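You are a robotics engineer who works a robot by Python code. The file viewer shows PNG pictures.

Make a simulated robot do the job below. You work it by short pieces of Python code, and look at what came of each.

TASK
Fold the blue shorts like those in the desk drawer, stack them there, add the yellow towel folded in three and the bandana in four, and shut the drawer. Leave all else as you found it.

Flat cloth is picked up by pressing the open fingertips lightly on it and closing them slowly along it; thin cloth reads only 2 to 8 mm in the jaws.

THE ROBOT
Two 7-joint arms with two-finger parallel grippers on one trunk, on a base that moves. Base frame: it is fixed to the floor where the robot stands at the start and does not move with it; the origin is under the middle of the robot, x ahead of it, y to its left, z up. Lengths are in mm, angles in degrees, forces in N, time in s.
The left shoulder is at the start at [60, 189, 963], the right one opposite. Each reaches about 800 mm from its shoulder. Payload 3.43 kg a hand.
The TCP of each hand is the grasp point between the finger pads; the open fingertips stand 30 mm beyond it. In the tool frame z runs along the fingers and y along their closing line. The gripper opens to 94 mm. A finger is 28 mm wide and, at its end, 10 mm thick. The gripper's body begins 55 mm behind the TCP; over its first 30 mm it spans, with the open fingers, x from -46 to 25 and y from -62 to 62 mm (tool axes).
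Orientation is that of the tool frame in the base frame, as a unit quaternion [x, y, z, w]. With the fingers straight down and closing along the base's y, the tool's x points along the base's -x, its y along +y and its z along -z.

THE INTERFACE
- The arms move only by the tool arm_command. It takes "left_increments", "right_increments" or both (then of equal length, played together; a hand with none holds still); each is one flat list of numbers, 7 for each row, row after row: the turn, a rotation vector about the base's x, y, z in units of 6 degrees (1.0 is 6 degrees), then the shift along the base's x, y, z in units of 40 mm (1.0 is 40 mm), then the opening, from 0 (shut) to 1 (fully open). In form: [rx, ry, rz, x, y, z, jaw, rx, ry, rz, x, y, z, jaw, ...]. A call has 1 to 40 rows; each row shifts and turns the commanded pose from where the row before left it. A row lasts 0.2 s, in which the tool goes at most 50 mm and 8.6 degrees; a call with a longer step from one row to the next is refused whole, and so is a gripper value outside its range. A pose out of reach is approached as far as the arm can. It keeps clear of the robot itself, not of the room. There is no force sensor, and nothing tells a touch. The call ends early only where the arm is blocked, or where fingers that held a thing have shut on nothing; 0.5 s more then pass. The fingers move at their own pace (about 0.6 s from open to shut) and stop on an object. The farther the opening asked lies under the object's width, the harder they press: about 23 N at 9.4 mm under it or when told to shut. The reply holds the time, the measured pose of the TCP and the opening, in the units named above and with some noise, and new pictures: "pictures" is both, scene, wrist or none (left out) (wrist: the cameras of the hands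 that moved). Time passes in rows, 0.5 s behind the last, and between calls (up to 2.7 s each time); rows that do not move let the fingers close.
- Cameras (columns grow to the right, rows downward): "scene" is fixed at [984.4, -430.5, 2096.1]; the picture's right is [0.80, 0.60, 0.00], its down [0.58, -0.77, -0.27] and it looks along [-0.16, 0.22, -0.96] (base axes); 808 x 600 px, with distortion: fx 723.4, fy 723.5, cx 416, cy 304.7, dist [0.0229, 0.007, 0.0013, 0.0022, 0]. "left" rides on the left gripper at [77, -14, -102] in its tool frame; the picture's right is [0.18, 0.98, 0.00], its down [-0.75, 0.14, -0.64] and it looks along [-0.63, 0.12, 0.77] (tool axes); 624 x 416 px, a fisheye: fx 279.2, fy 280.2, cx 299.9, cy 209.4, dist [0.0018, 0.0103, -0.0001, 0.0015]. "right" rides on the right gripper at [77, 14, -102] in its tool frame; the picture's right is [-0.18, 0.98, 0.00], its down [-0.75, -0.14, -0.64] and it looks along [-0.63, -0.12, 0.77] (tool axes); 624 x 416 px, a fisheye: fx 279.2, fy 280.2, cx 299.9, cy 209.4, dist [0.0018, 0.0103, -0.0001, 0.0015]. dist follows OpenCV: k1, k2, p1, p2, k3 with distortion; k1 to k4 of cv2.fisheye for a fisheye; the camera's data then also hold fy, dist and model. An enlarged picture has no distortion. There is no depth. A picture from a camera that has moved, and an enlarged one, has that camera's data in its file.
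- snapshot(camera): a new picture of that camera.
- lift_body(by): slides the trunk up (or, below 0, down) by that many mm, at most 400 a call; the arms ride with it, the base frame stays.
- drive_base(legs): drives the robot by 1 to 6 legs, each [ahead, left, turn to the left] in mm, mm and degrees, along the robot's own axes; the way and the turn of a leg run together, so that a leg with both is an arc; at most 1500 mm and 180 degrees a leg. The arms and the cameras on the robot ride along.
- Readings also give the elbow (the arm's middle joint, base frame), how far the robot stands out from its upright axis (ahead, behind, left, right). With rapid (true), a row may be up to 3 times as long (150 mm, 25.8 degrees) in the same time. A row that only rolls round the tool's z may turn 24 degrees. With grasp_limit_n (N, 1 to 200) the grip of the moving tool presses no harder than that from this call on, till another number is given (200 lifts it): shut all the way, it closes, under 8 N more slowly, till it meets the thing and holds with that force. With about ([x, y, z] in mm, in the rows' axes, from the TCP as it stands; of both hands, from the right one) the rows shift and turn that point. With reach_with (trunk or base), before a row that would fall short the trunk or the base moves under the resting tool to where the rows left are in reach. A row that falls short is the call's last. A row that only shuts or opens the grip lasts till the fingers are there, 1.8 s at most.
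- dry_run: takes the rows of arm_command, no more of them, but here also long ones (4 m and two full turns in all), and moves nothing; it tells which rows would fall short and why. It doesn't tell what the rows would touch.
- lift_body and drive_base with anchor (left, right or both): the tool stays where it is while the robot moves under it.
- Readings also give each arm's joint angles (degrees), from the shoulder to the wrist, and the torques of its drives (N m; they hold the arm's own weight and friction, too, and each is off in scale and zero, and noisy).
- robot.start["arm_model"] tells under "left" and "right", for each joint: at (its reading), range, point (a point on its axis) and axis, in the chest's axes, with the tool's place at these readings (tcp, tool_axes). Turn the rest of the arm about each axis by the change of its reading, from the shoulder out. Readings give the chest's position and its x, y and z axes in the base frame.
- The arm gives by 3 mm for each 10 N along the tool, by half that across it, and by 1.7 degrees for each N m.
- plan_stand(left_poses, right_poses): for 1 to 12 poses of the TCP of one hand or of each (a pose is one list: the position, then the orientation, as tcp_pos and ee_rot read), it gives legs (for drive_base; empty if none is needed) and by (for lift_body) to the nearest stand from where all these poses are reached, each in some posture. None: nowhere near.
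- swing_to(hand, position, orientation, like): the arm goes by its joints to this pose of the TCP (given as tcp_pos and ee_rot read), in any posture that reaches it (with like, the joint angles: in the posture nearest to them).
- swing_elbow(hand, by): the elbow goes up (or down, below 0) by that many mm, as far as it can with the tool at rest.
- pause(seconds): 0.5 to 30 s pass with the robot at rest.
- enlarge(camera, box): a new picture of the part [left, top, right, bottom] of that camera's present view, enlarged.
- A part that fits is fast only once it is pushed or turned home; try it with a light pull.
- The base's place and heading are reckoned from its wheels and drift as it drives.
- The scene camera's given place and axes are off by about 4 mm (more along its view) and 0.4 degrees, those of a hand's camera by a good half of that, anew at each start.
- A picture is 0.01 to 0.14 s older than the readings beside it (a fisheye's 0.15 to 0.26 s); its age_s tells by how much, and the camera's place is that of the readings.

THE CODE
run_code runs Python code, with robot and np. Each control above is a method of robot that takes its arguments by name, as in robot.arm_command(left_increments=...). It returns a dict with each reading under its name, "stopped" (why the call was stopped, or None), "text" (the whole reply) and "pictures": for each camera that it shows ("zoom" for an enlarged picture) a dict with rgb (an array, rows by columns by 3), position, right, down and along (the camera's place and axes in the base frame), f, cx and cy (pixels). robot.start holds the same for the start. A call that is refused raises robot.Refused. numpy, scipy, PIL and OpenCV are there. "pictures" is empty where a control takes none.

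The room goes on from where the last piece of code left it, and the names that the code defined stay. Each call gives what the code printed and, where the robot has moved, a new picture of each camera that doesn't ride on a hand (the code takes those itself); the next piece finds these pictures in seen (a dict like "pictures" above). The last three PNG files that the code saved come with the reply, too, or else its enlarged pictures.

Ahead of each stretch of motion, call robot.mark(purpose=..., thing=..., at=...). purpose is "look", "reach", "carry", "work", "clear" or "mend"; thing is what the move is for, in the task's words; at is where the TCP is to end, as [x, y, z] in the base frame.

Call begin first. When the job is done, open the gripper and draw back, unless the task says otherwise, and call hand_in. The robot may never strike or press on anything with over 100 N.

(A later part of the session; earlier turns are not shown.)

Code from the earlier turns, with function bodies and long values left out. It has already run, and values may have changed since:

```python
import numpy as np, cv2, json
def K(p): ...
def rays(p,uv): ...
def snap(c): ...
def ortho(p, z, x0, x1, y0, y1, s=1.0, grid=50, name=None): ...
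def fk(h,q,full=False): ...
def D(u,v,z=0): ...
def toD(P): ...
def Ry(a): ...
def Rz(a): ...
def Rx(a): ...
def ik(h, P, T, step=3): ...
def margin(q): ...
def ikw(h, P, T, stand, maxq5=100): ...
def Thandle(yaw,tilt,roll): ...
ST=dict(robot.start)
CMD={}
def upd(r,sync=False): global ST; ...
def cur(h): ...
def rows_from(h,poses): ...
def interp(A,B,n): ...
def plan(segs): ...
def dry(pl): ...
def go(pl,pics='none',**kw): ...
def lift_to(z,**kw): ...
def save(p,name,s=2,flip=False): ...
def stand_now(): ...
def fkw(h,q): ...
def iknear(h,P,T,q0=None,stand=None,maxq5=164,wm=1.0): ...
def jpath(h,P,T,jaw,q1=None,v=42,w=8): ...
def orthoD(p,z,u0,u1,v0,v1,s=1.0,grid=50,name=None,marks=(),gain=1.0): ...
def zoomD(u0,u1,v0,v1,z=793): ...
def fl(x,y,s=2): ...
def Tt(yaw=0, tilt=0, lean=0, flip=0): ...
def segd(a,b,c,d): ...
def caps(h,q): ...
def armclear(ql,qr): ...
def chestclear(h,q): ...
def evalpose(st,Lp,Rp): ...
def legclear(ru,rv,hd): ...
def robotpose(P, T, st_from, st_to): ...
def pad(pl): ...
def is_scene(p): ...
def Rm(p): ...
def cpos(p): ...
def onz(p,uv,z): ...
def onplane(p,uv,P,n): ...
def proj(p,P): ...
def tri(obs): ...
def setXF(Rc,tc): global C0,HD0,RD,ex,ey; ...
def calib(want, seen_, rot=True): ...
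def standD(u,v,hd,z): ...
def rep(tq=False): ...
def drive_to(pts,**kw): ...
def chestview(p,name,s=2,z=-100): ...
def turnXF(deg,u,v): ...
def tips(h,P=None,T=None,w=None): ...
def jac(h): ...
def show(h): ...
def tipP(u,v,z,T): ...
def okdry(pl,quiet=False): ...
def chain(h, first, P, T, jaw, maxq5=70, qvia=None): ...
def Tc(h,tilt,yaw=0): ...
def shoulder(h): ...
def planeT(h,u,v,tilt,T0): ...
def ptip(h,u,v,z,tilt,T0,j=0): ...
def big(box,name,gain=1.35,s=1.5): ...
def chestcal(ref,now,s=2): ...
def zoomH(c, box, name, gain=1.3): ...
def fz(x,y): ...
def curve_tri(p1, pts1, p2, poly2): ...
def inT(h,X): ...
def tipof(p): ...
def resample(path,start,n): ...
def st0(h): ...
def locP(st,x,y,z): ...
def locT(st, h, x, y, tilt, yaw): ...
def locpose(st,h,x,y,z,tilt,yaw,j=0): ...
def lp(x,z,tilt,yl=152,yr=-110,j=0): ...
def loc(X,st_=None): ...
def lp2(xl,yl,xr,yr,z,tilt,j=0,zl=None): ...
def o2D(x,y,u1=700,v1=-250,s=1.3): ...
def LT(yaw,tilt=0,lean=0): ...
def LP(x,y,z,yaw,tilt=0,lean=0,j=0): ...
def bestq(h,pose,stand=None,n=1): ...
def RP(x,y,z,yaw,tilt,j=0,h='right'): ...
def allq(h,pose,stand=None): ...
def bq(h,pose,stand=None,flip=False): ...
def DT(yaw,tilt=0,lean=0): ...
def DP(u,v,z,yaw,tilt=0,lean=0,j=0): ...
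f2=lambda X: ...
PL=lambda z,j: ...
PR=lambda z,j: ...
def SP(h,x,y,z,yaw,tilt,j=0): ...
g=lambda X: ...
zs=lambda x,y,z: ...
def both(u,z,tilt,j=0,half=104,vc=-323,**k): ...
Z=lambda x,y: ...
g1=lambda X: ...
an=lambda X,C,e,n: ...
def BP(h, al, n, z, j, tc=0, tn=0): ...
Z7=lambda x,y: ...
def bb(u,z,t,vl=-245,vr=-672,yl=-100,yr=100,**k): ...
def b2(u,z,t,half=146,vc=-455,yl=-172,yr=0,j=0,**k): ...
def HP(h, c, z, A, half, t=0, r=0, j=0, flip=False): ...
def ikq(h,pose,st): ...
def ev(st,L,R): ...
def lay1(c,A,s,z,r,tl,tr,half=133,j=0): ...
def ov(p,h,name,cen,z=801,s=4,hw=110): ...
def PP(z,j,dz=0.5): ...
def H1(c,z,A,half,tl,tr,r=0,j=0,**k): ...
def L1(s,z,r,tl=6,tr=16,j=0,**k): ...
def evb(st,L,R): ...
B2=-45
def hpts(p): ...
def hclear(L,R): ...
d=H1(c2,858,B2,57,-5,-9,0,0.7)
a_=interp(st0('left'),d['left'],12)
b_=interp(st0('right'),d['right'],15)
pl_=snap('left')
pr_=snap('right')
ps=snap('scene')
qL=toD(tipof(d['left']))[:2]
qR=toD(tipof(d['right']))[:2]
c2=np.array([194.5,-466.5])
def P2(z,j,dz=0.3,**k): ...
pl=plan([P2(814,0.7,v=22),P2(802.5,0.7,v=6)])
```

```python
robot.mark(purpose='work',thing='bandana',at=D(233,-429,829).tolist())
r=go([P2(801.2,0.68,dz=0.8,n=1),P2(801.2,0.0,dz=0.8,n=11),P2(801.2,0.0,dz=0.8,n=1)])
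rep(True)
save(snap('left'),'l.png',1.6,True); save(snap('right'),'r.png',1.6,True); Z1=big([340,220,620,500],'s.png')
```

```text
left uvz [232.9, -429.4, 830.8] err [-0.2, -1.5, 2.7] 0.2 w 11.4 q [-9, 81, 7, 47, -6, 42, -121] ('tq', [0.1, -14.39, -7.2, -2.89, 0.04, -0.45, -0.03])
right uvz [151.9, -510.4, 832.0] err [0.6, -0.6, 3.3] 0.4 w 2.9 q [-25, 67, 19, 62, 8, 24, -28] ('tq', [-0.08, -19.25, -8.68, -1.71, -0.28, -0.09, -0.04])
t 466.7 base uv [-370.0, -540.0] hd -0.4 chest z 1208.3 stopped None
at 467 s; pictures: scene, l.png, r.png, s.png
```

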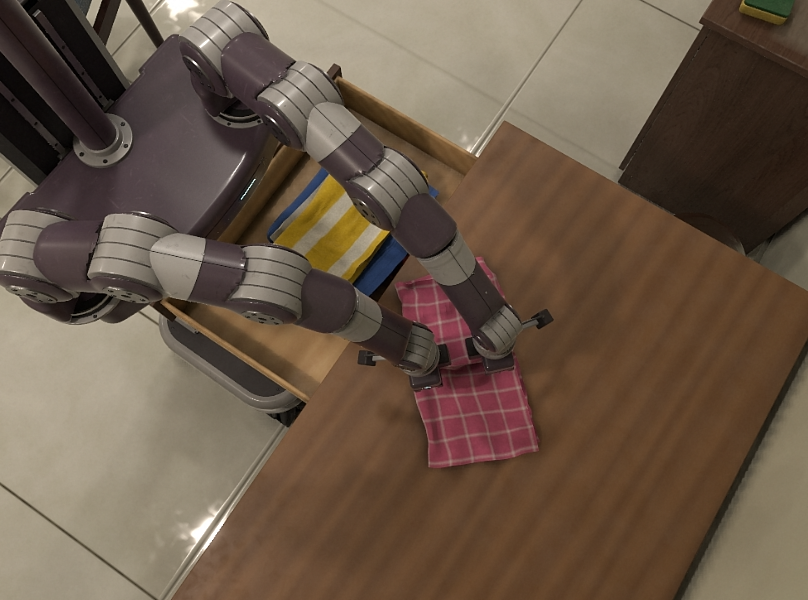

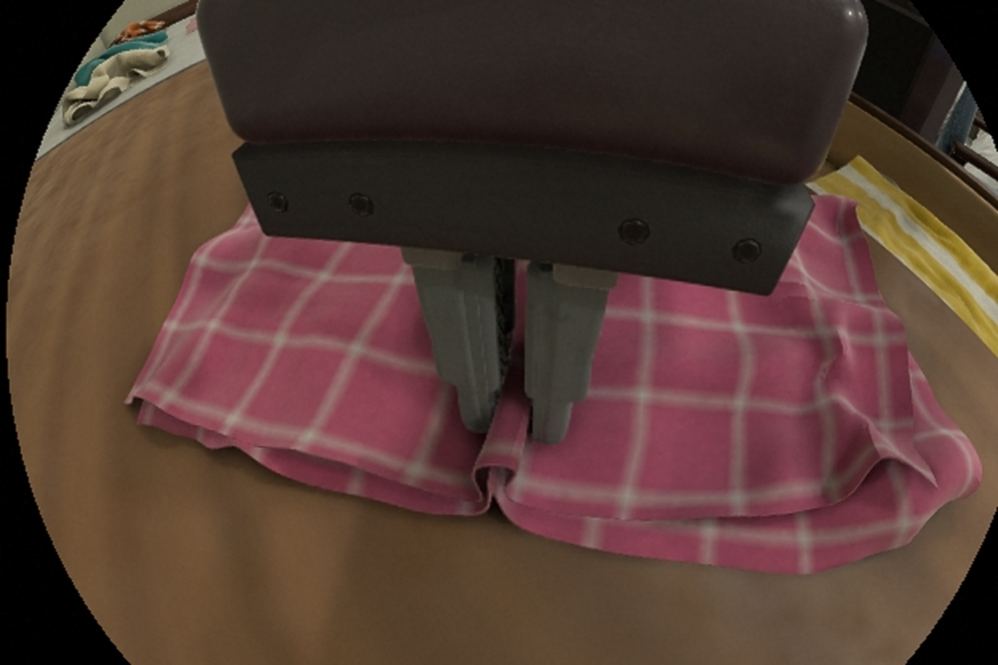

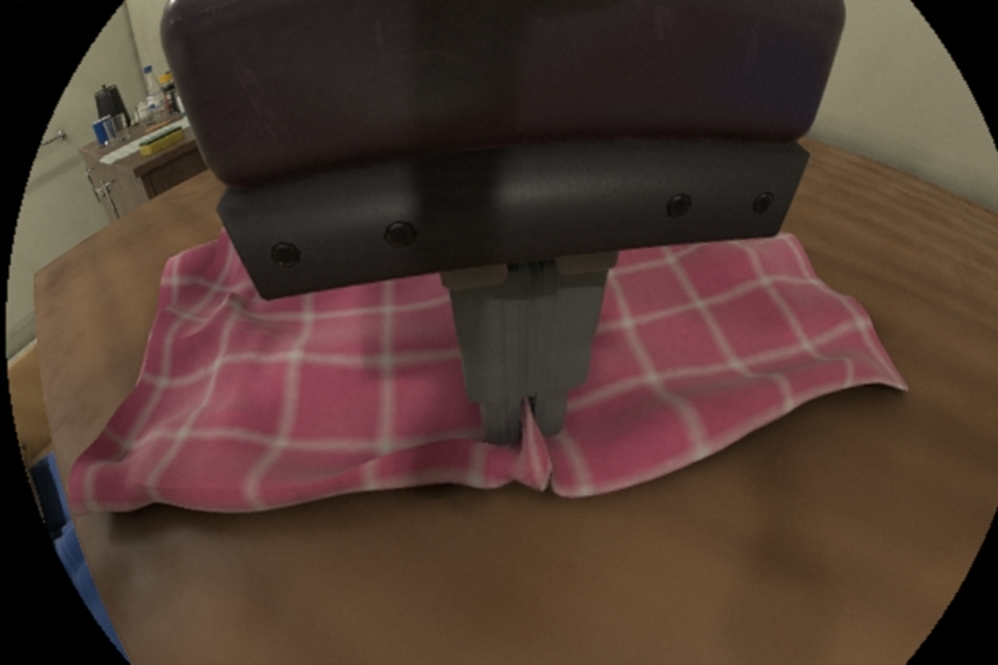

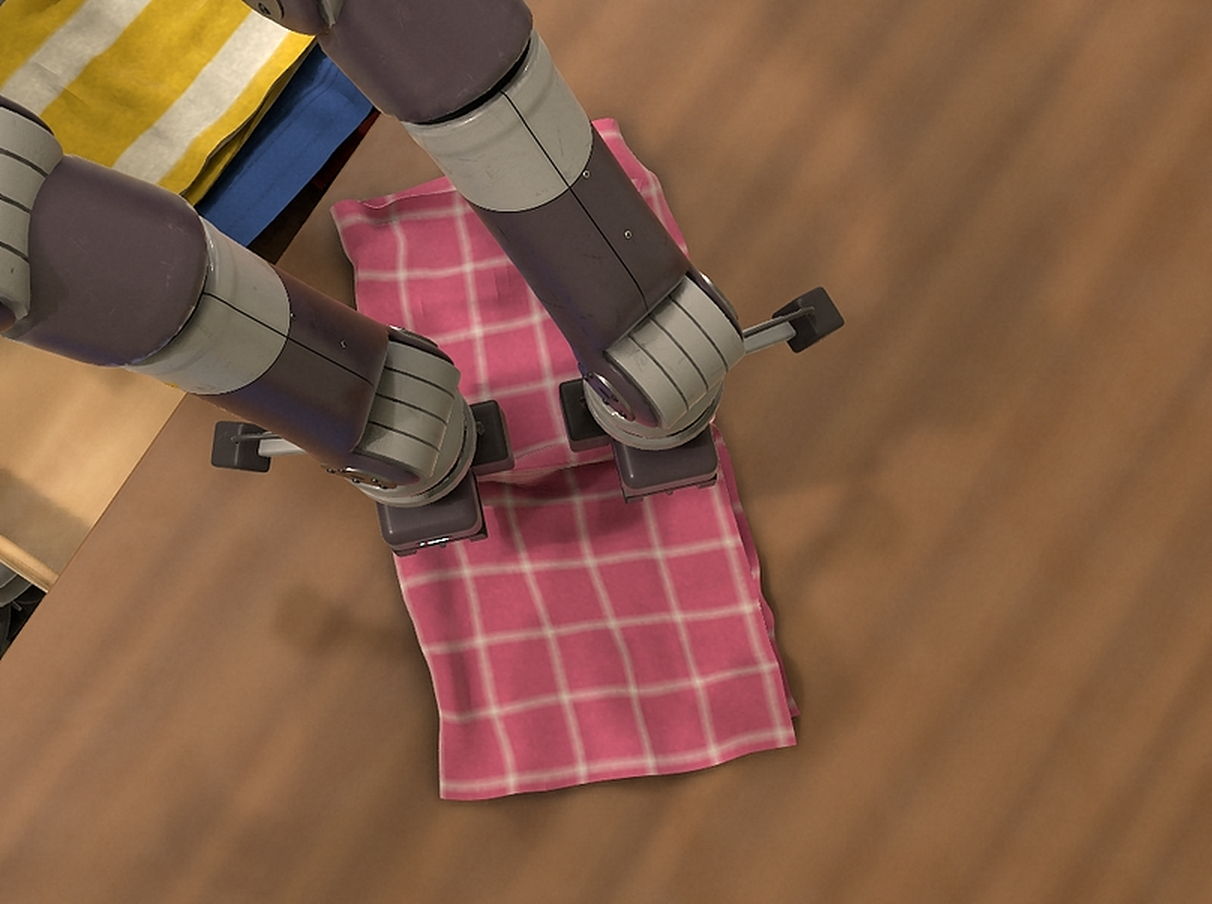

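```python
robot.mark(purpose='work',thing='bandana',at=D(205,-410,1020).tolist())
pl=plan([H1(c2,825,B2,56.5,-5,-9,v=10),H1(c2+[-3,0],890,B2,56,-4,-8,v=20)])
if okdry(pl): go(pl)
rep(True)
save(snap('left'),'l.png',1.6,True); save(snap('right'),'r.png',1.6,True); Z1=big([340,220,620,500],'s.png')
```

```text
left uvz [229.0, -429.9, 916.8] err [-0.7, -1.7, -0.1] 0.4 w 3.1 q [-9, 66, 9, 58, -4, 45, -122] ('tq', [0.76, -16.77, -10.13, -4.93, -0.38, -0.29, -0.07])
right uvz [149.0, -509.7, 916.8] err [-0.2, -0.9, 0.1] 0.3 w 2.6 q [-25, 54, 19, 71, 6, 29, -25] ('tq', [-0.31, -22.98, -11.95, -2.53, -0.22, 0.31, 0.0])
t 468.6 base uv [-370.0, -540.0] hd -0.4 chest z 1208.2 stopped None
at 469 s; pictures: scene, l.png, r.png, s.png
```

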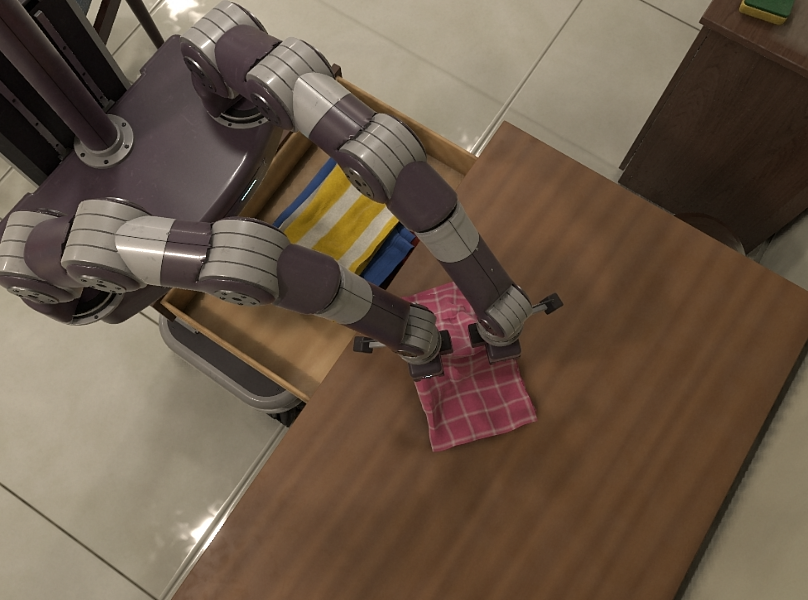

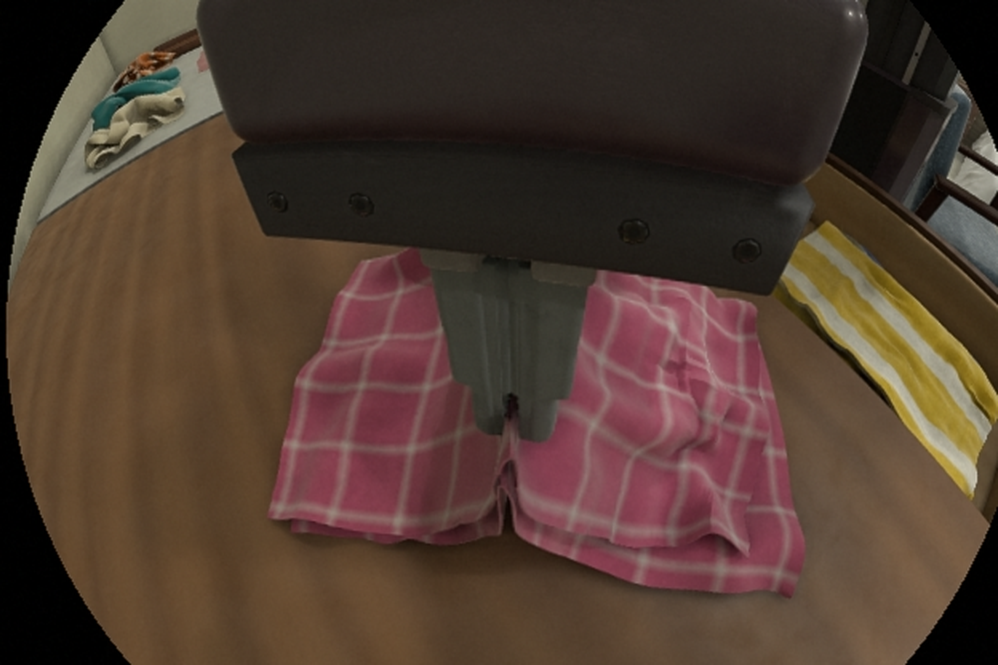

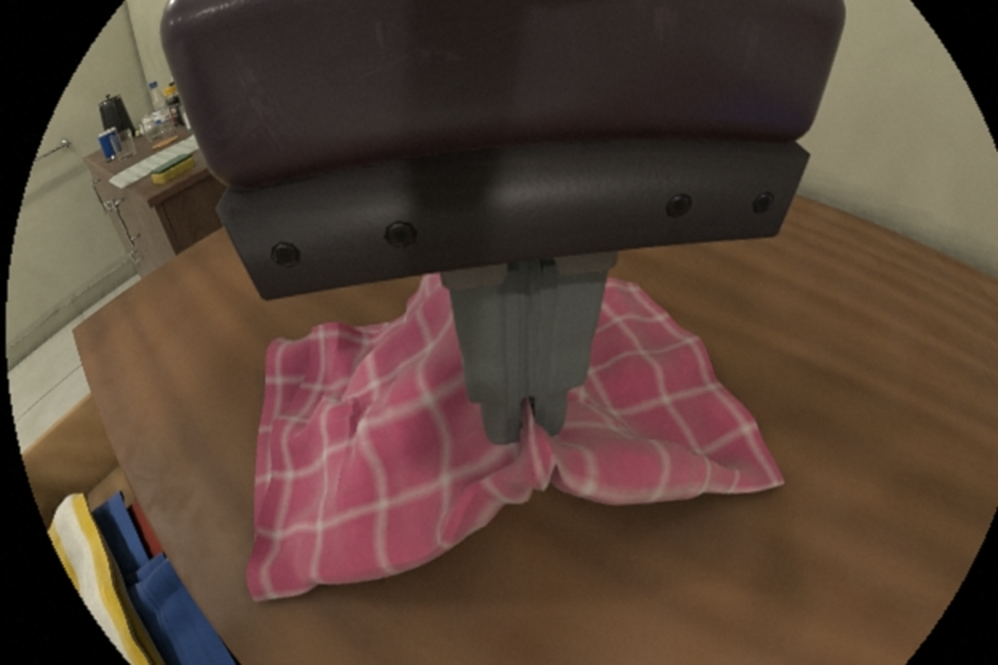

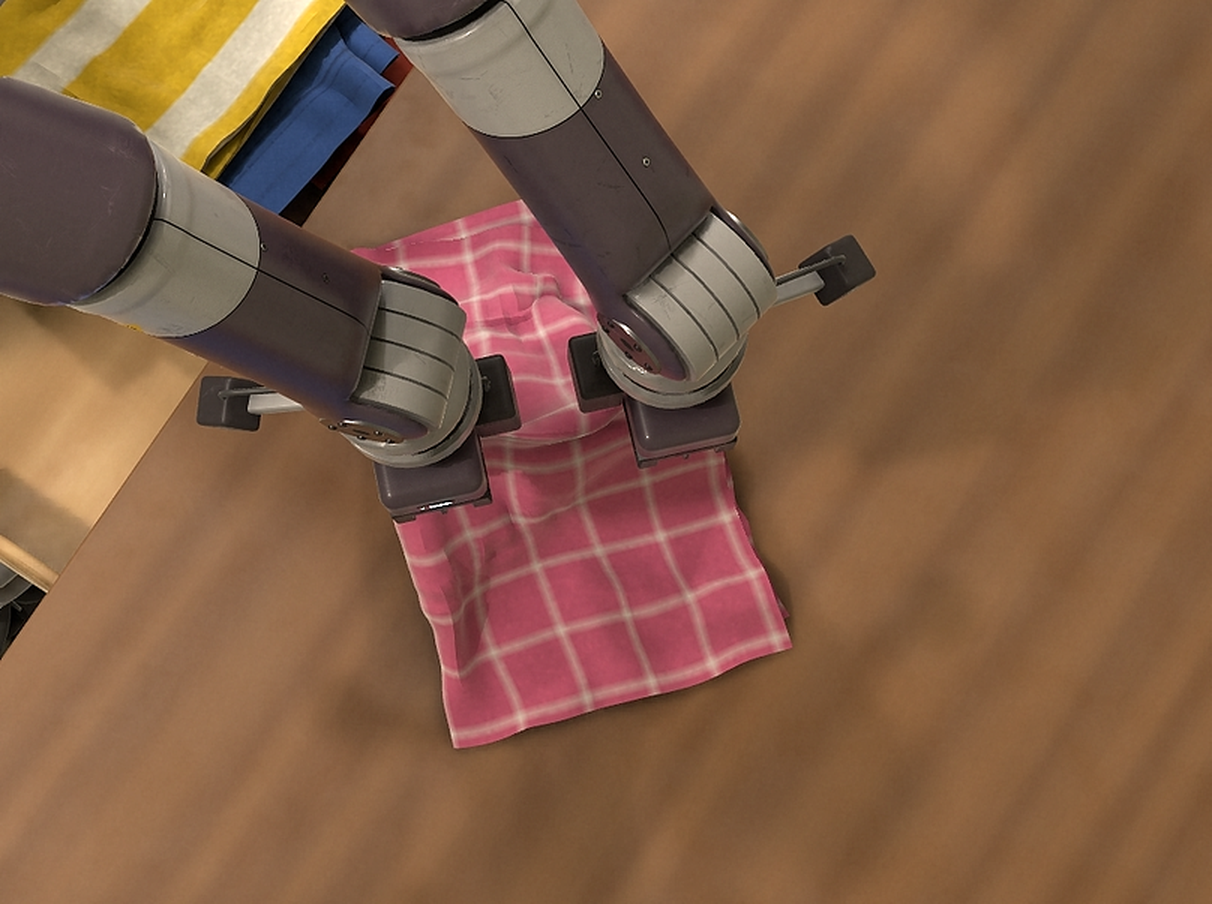

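```python
def ev3(st,d):
    e=evb(st,d['left'],d['right'])
    if len(e)==2: return e
    return (e[0],e[1],e[2],int(min(chestclear('left',np.array(e[3])),chestclear('right',np.array(e[4])))),e[3][4:6],e[4][4:6])
strokeB=[(-40,1000,10),(-40,892,10),(-110,872,14),(-160,835,18),(-198,792,20),(-230,752,20),(-276,741,7)]
for ub,zc in ((-600,1208),(-600,1270),(-560,1270),(-640,1208)):
    st=standD(ub,-318,0,zc); print(ub,zc)
    for u,z,r in strokeB: print('   ',u,z,r,ev3(st,H1((u,-318),z,-2,56,2,-2,r)))
```

```text
-600 1208
    -40 1000 10 (19, 19, 23, 291, [0, 36], [-2, 36])
    -40 892 10 (29, 31, 23, 256, [-1, 26], [-3, 24])
    -110 872 14 (48, 48, 23, 200, [-18, 6], [-26, 7])
    -160 835 18 (51, 52, 23, 143, [23, -10], [26, -13])
    -198 792 20 (52, 51, 13, 100, [14, -24], [19, -24])
    -230 752 20 (52, 52, -11, 74, [13, -32], [16, -31])
    -276 741 7 (51, 51, -8, 78, [4, -17], [5, -19])
-600 1270
    -40 1000 10 (25, 27, 23, 268, [-1, 30], [-2, 28])
    -40 892 10 (33, 33, 23, 235, [-1, 22], [-3, 22])
    -110 872 14 (52, 51, 23, 187, [-44, 3], [-54, 4])
    -160 835 18 (59, 58, 23, 145, [15, -16], [20, -16])
    -198 792 20 (57, 57, 2, 112, [12, -28], [16, -28])
    -230 752 20 (58, 59, -17, 93, [12, -34], [16, -33])
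    -276 741 7 (58, 56, -14, 96, [4, -19], [5, -21])
-560 1270
    -40 1000 10 (33, 33, 23, 251, [-1, 22], [-4, 22])
    -40 892 10 (41, 41, 23, 219, [-2, 14], [-5, 14])
    -110 872 14 (56, 57, 23, 166, [31, -5], [32, -7])
    -160 835 18 (54, 52, 13, 105, [13, -22], [17, -22])
    -198 792 20 (54, 54, -19, 75, [13, -34], [16, -33])
    -230 752 20 (56, 56, -52, 59, [13, -39], [16, -39])
    -276 741 7 (53, 55, -51, 64, [4, -27], [5, -27])
-640 1208
    -40 1000 10 (11, 11, 23, 295, [0, 44], [-1, 44])
    -40 892 10 (21, 23, 23, 263, [0, 34], [-2, 32])
    -110 872 14 (42, 42, 23, 226, [-7, 12], [-12, 12])
    -160 835 18 (57, 57, 23, 179, [41, -5], [42, -7])
    -198 792 20 (56, 57, 23, 140, [15, -18], [21, -18])
    -230 752 20 (54, 55, 8, 113, [13, -26], [17, -26])
    -276 741 7 (57, 54, 13, 118, [4, -11], [7, -11])
at 469 s; pictures: none, as the robot has not moved
```

```python
ps=snap('scene')
print('leg',g1(onz(ps,[(119,189)],0)))
for z in (450,650,700): print('armrest',z,g1(onz(ps,[(20,62)],z)),g1(onz(ps,[(50,2)],z)))
print(ST['stands out'])
Zc=big([0,0,280,230],'c.png',1.6)
def H2(u,z,r,j=0,vc=-318,half=56,yw=-2,st=None,**k):
    st=st or stand_now(); out={}
    for h,s in (('left',1),('right',-1)):
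        uu=u-s*half*np.sin(np.radians(yw)); vv=vc+s*half+(u+160)*np.tan(np.radians(yw))
        sh=np.array([st[0],st[1],0])+Rz(st[2])@np.array([59,189*s,0]); dd=D(uu,vv)-sh; az=np.degrees(np.arctan2(dd[1],dd[0]))
        T=Rz(az)@Ry(-r)@Rz(-az)@Tt(-90*s+yw); out[h]=(tipP(uu,vv,z,T),T,j)
    return dict(out,**k)
strokeB=[(-40,1000,12),(-40,892,12),(-110,872,13),(-160,835,14),(-198,792,15),(-230,752,15),(-276,741,4)]
for ub,zc in ((-620,1208),(-640,1208),(-660,1208),(-640,1160)):
    st=standD(ub,-318,0,zc); print(ub,zc)
    for u,z,r in strokeB: print('   ',u,z,r,ev3(st,H2(u,z,r,st=st)))
```

```text
leg [-1050.4  -428.1     0. ]
armrest 450 [-1209.6  -354.6   450. ] [-1265.3  -172.6   450. ]
armrest 650 [-1030.6  -400.    650. ] [-1079.4  -240.1   650. ]
armrest 700 [-985.8 -411.3  700. ] [-1033.  -257.   700.]
[660.0, 260.0, 260.0, 280.0]
-620 1208
    -40 1000 12 (18, 18, 26, 292, [0, 36], [0, 36])
    -40 892 12 (28, 29, 26, 257, [0, 26], [0, 24])
    -110 872 13 (43, 45, 29, 224, [0, 11], [0, 9])
    -160 835 14 (56, 57, 32, 176, [0, -2], [0, -2])
    -198 792 15 (55, 56, 35, 144, [0, -13], [0, -13])
    -230 752 15 (54, 55, 36, 117, [0, -21], [0, -21])
    -276 741 4 (55, 55, 5, 110, [0, -10], [0, -10])
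-640 1208
    -40 1000 12 (14, 14, 26, 295, [0, 40], [0, 40])
    -40 892 12 (24, 24, 26, 261, [0, 30], [0, 30])
    -110 872 13 (40, 42, 28, 231, [0, 13], [0, 13])
    -160 835 14 (52, 52, 31, 190, [0, 2], [0, 2])
    -198 792 15 (58, 56, 34, 160, [0, -9], [0, -9])
    -230 752 15 (58, 57, 35, 136, [0, -17], [0, -17])
    -276 741 4 (59, 58, 15, 131, [0, -6], [0, -6])
-660 1208
    -40 1000 12 (10, 10, 26, 295, [0, 44], [0, 44])
    -40 892 12 (19, 21, 26, 266, [0, 34], [0, 34])
    -110 872 13 (37, 37, 28, 241, [0, 17], [0, 17])
    -160 835 14 (49, 51, 30, 203, [0, 4], [0, 4])
    -198 792 15 (58, 56, 33, 173, [0, -5], [0, -7])
    -230 752 15 (58, 57, 34, 154, [0, -13], [0, -13])
    -276 741 4 (57, 57, 21, 148, [0, -2], [0, -2])
-640 1160
    -40 1000 12 (8, 8, 26, 310, [0, 46], [0, 46])
    -40 892 12 (20, 22, 26, 279, [0, 34], [0, 32])
    -110 872 13 (37, 38, 28, 245, [0, 17], [0, 17])
    -160 835 14 (48, 50, 31, 203, [0, 6], [0, 4])
    -198 792 15 (55, 53, 34, 162, [0, -5], [0, -5])
    -230 752 15 (52, 51, 35, 133, [0, -13], [0, -15])
    -276 741 4 (52, 52, 20, 127, [0, -4], [0, -4])
at 469 s; pictures: c.png
```

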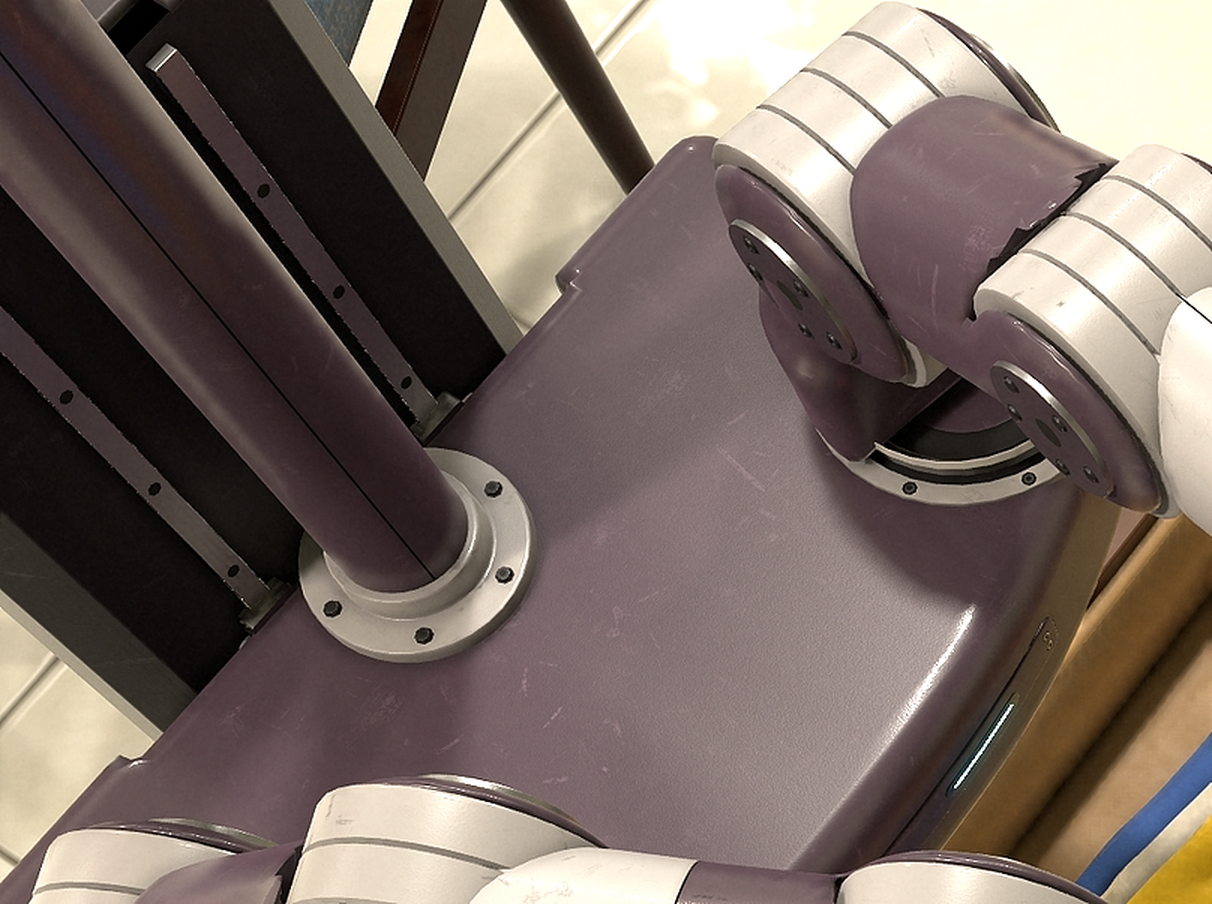

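```python
stF=standD(-640,-318,-0.4,1208); stN=stand_now()
dF=H2(-40,1008,12,st=stF); off=np.array([stN[0]-stF[0],stN[1]-stF[1],0])
dN={h:(dF[h][0]+off,dF[h][1],0) for h in ('left','right')}
cN=toD((tipof(dN['left'])+tipof(dN['right']))/2)[:2]; print(cN)
cA=c2+[-3,0]
segs=[H1(cA+[-3,-4],945,-42,56,-3,-8,1,v=20),H1(cA+[0,-15],990,-32,56,-2,-7,4,v=20,w=4),H1(cA+(cN-cA)*0.55,1008,-17,56,0,-5,8,v=20,w=4),dict(dN,v=20,w=4)]
for s in segs: print(ev3(stN,s),int(hclear(s['left'],s['right'])))
pl=plan(segs)
if okdry(pl): go(pl)
rep(True)
pl_=snap('left'); pr_=snap('right'); save(pl_,'l.png',1.6,True); save(pr_,'r.png',1.6,True); Z1=big([340,260,620,540],'s.png')
```

```text
[ 236.56759513 -545.42516065]
(7, 22, 25, 248, [-3, 48], [4, 32]) 28
(7, 19, 25, 274, [0, 48], [1, 36]) 28
(8, 14, 25, 289, [1, 46], [-1, 41]) 27
(12, 14, 26, 293, [0, 42], [0, 40]) 27
left uvz [232.9, -491.5, 1034.5] err [-0.2, -3.4, 0.1] 0.1 w 3.1 q [-14, 48, 10, 68, 0, 41, -78] ('tq', [2.06, -16.36, -9.32, -4.16, -0.38, -0.21, -0.1])
right uvz [229.5, -604.4, 1033.6] err [0.4, -1.7, -0.8] 0.2 w 2.6 q [-14, 47, 12, 68, 0, 42, -75] ('tq', [0.86, -24.59, -13.1, -3.61, -0.67, -0.21, -0.05])
t 472.0 base uv [-370.0, -540.0] hd -0.4 chest z 1208.2 stopped None
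at 473 s; pictures: scene, l.png, r.png, s.png
```

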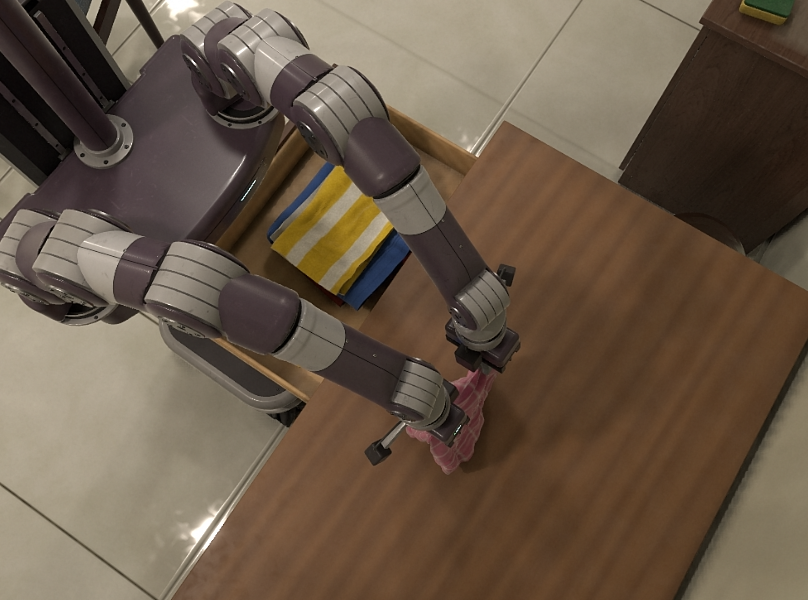

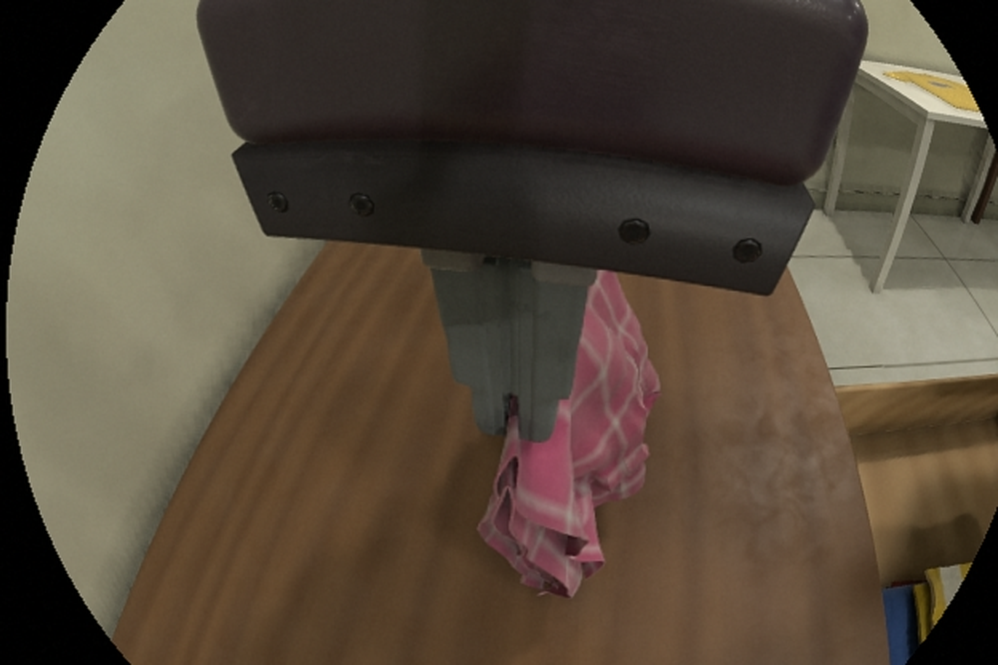

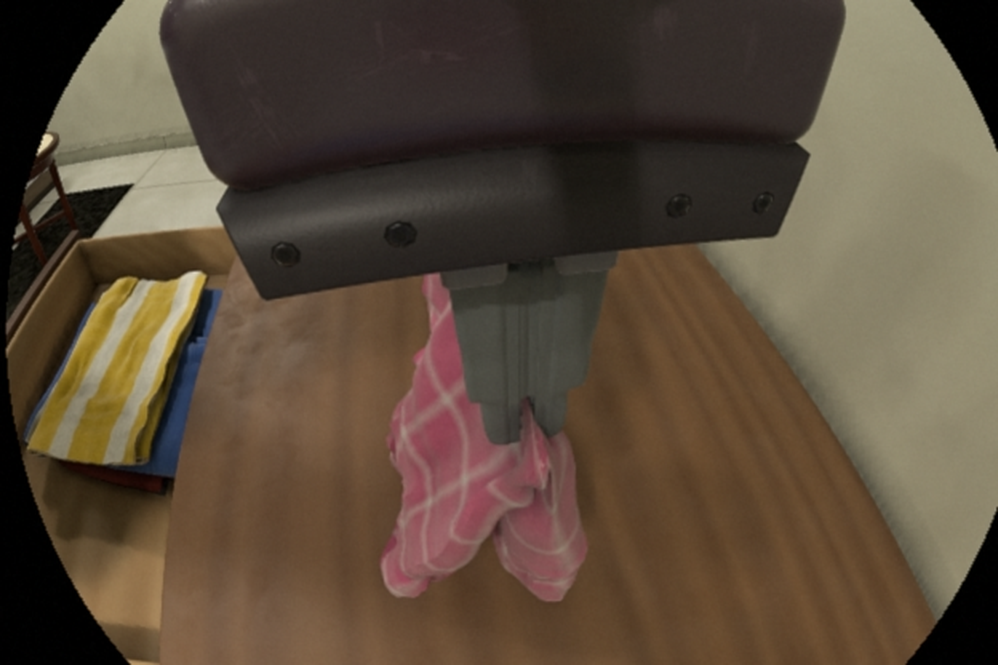

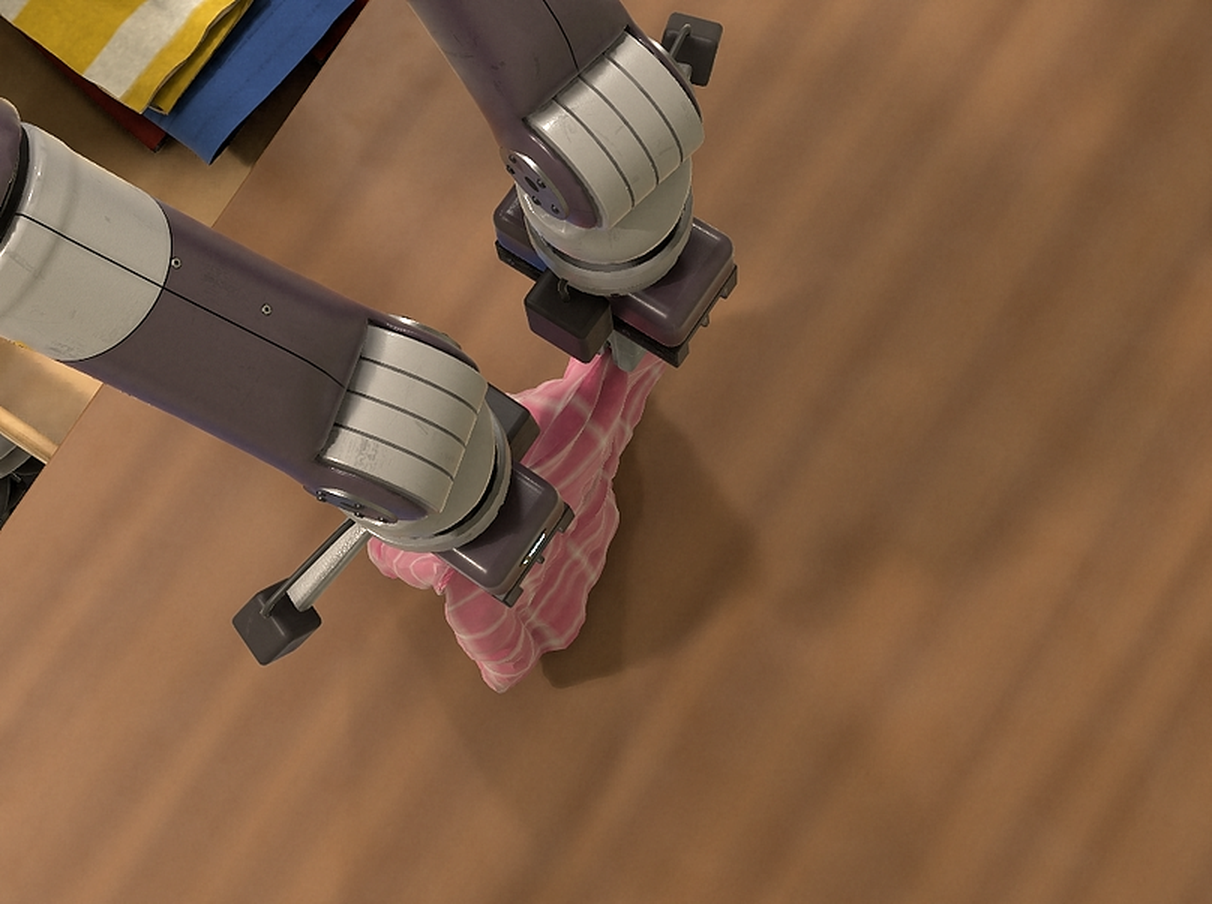

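```python
f16=lambda x,y:((997-x+0.5)/1.6-0.5,(664-y+0.5)/1.6-0.5)
for nm,a,b in (('near',(400,596),(372,550)),('far',(552,600),(500,690))):
    X,e=tri([(pr_,[f16(*a)]),(Z1,[Z(*b)])]); print(nm,g1(X),e)
ZA=zoomH('left',[520,400,920,800],'a.png',1.4); ZC=zoomH('right',[420,400,820,800],'c.png',1.3)
```

```text
near [ 182.  -627.1  830.3] [3.4, 3.4]
far [ 275.1 -650.3  852. ] [0.9, 0.9]
at 473 s; pictures: a.png, c.png
```

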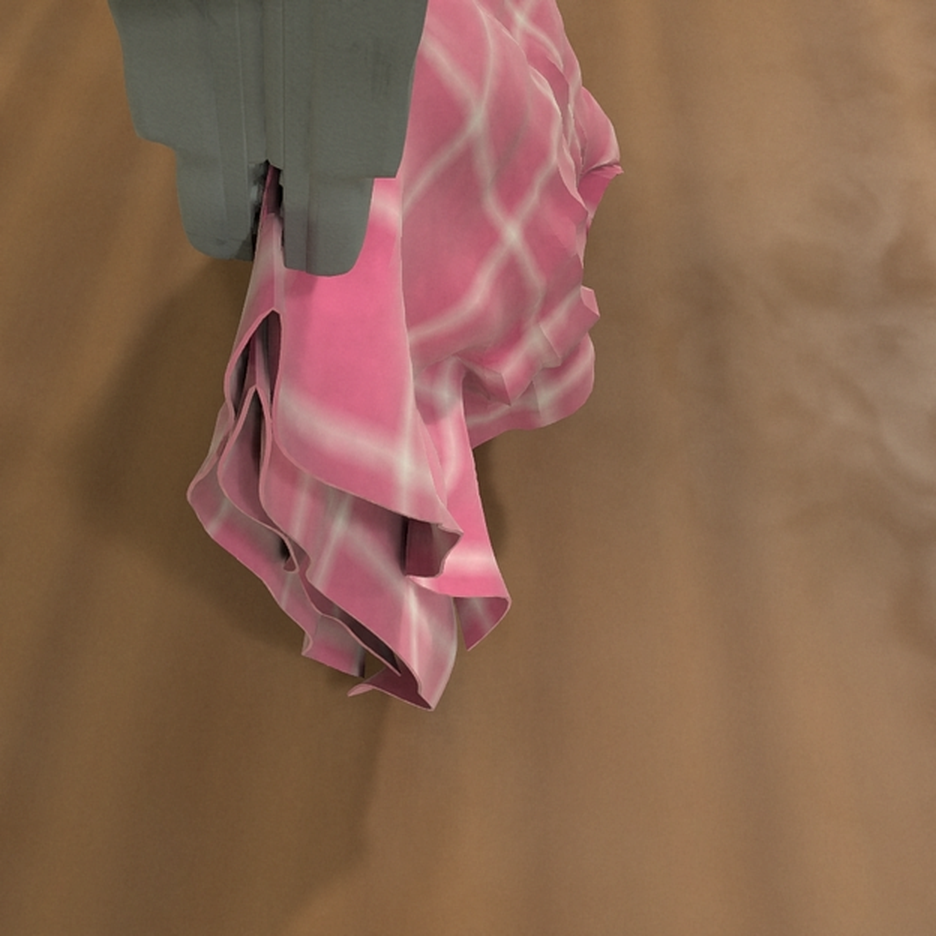

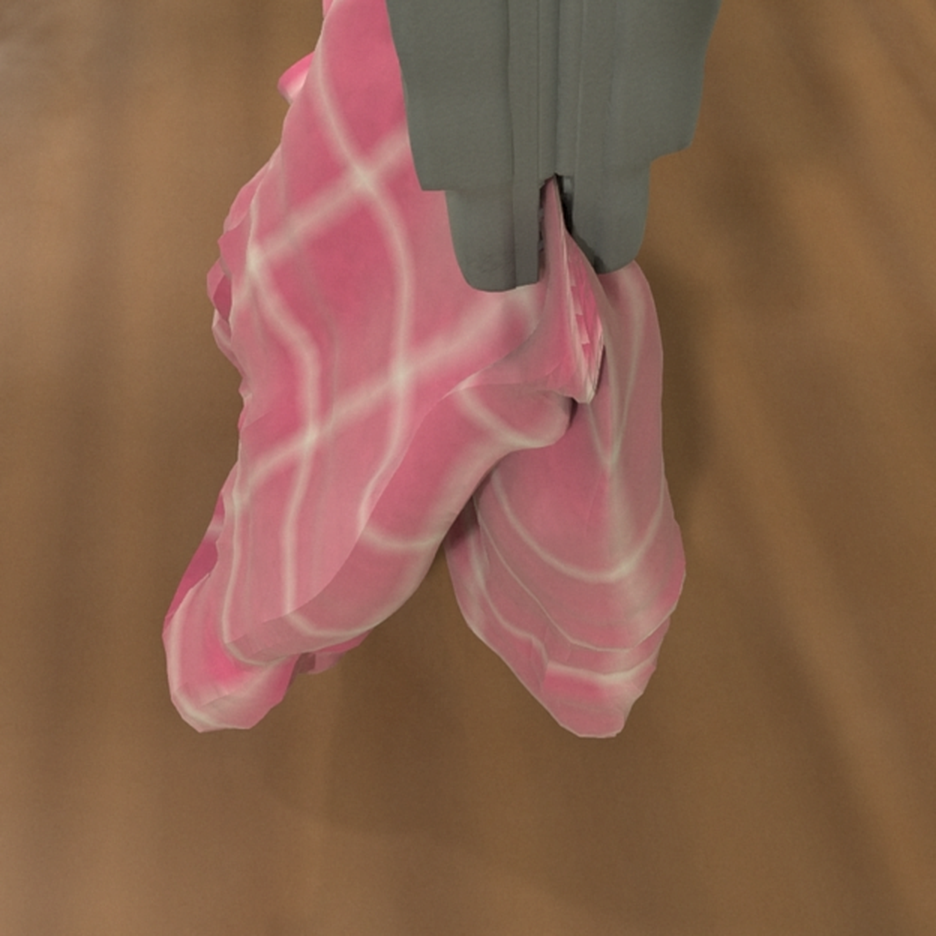

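```python
robot.mark(purpose='carry',thing='bandana',at=D(-230,-250,780).tolist())
drive_to([(-372,-305,None)]); rep()
pl_=snap('left'); pr_=snap('right'); save(pl_,'l.png',2,True); save(pr_,'r.png',2,True); save(snap('scene'),'s.png',1.7)
```

```text
left uvz [232.9, -261.8, 1034.9] err [0.0, 0.0, 0.0] 0.0 w 3.1 q [-14, 48, 10, 68, 0, 41, -78] 
right uvz [228.3, -374.8, 1033.6] err [0.0, 0.0, 0.0] 0.0 w 2.6 q [-14, 47, 12, 68, 0, 41, -75] 
t 475.4 base uv [-367.0, -307.0] hd -0.8 chest z 1208.1 stopped None
at 476 s; pictures: scene, l.png, r.png, s.png
```

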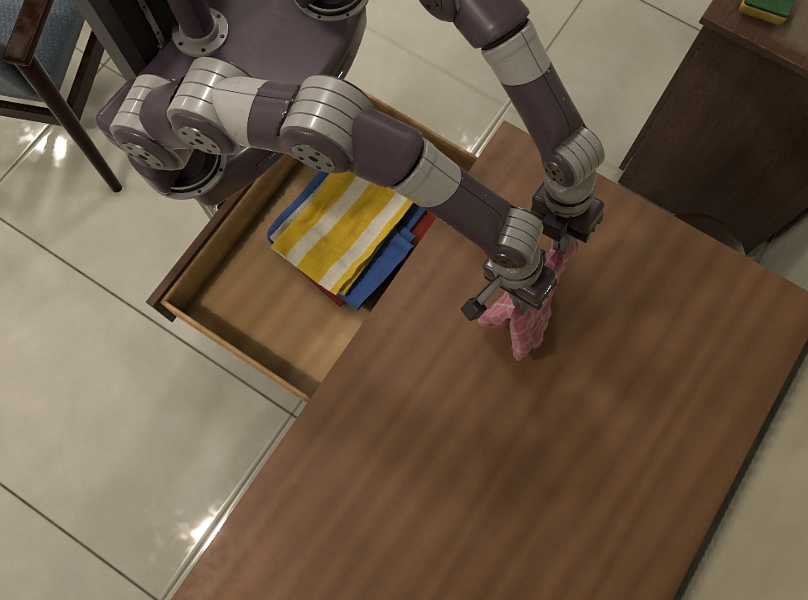

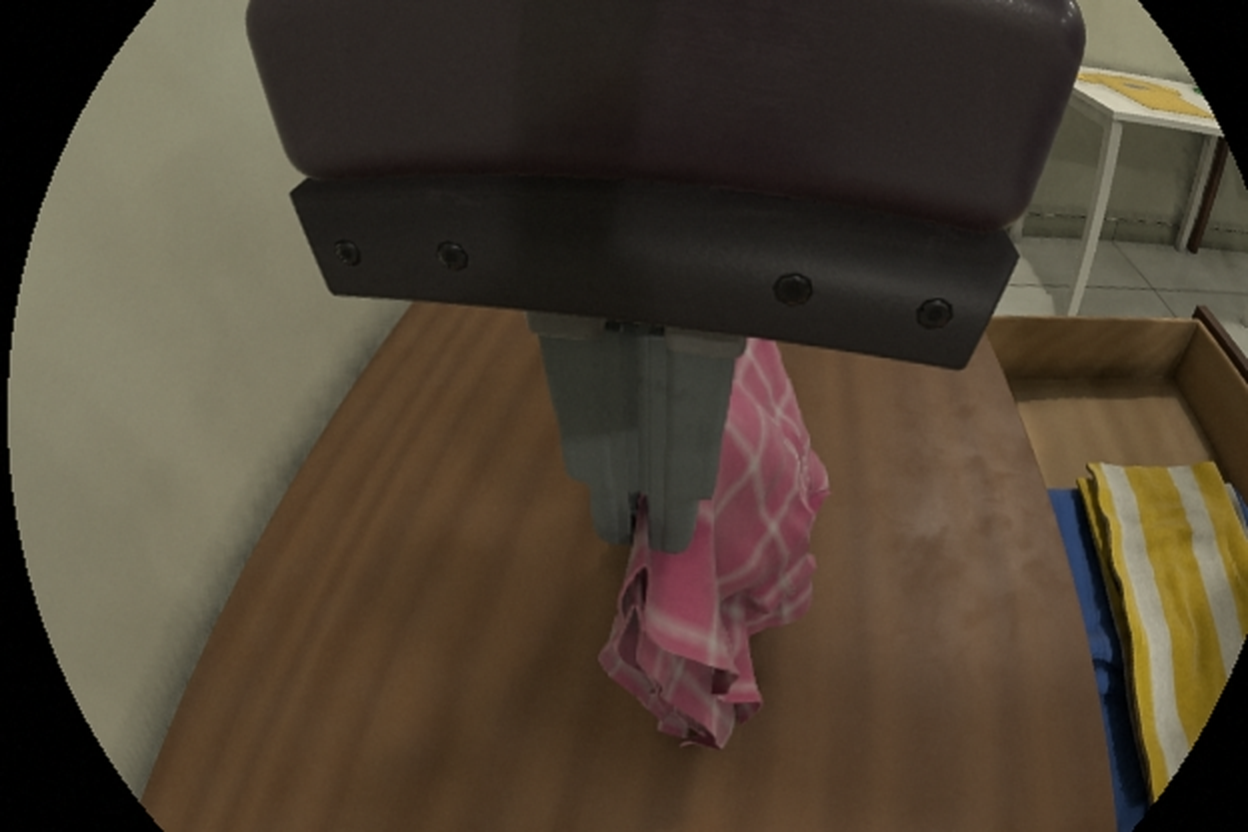

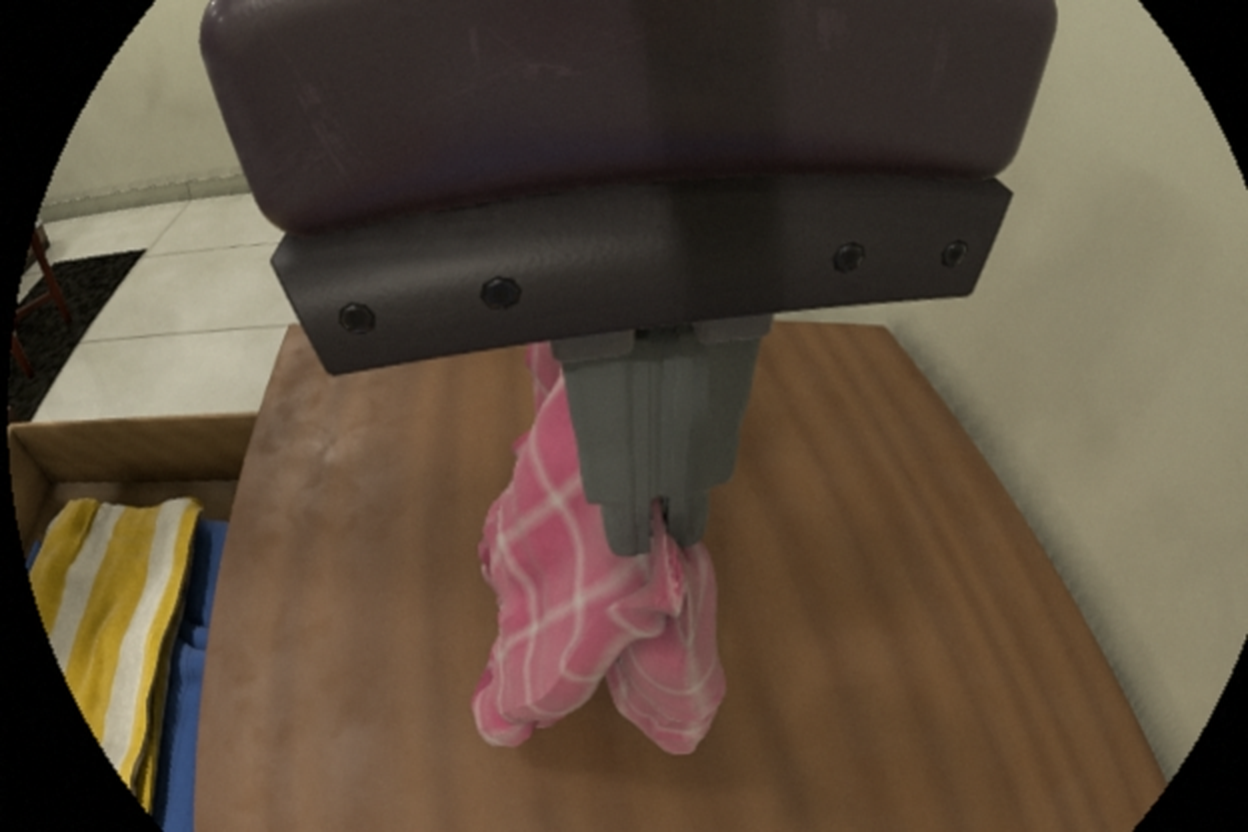

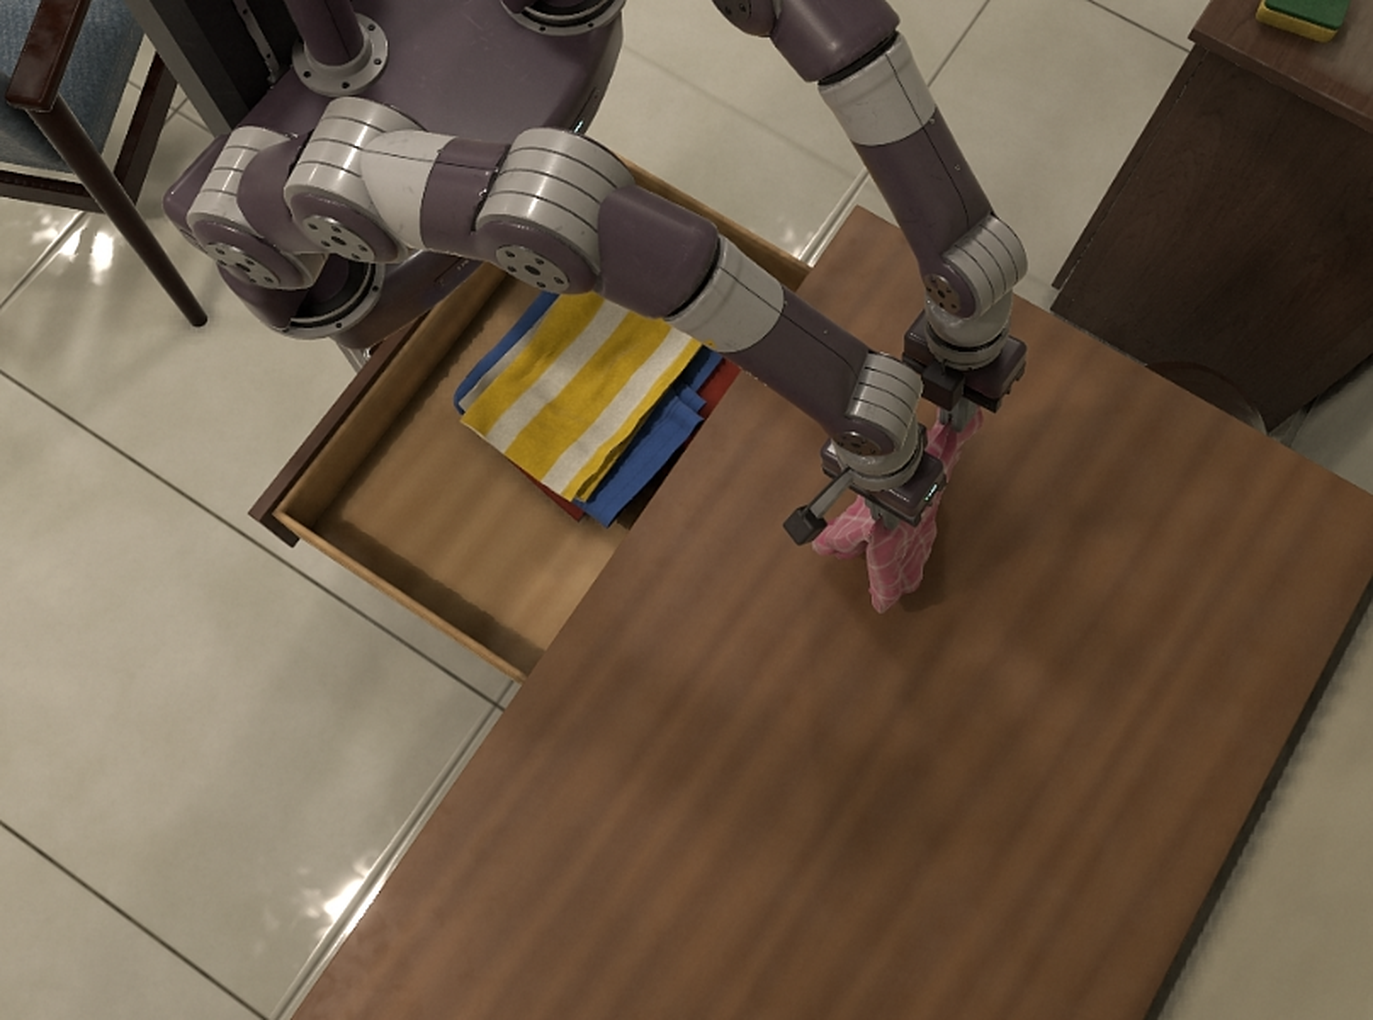

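```python
VC=-306
segs=[H2(228,982,12,vc=VC,v=16),H2(200,971,12,vc=VC,v=18),H2(140,963,12,vc=VC,v=22),H2(100,945,12,vc=VC,v=22)]
pl=plan(segs)
if okdry(pl): go(pl)
rep()
pl_=snap('left'); pr_=snap('right'); save(pl_,'l.png',1.6,True); save(pr_,'r.png',1.6,True); Z1=big([400,170,620,390],'s.png')
```

```text
left uvz [96.1, -258.4, 972.0] err [-0.6, -1.1, 0.6] 0.2 w 3.1 q [-18, 30, 27, 98, -1, 13, -72] 
right uvz [92.6, -373.1, 971.9] err [-0.1, -0.4, 0.5] 0.2 w 2.6 q [-18, 29, 29, 96, -1, 14, -69] 
t 477.8 base uv [-367.0, -307.0] hd -0.8 chest z 1208.0 stopped None
at 478 s; pictures: scene, l.png, r.png, s.png
```

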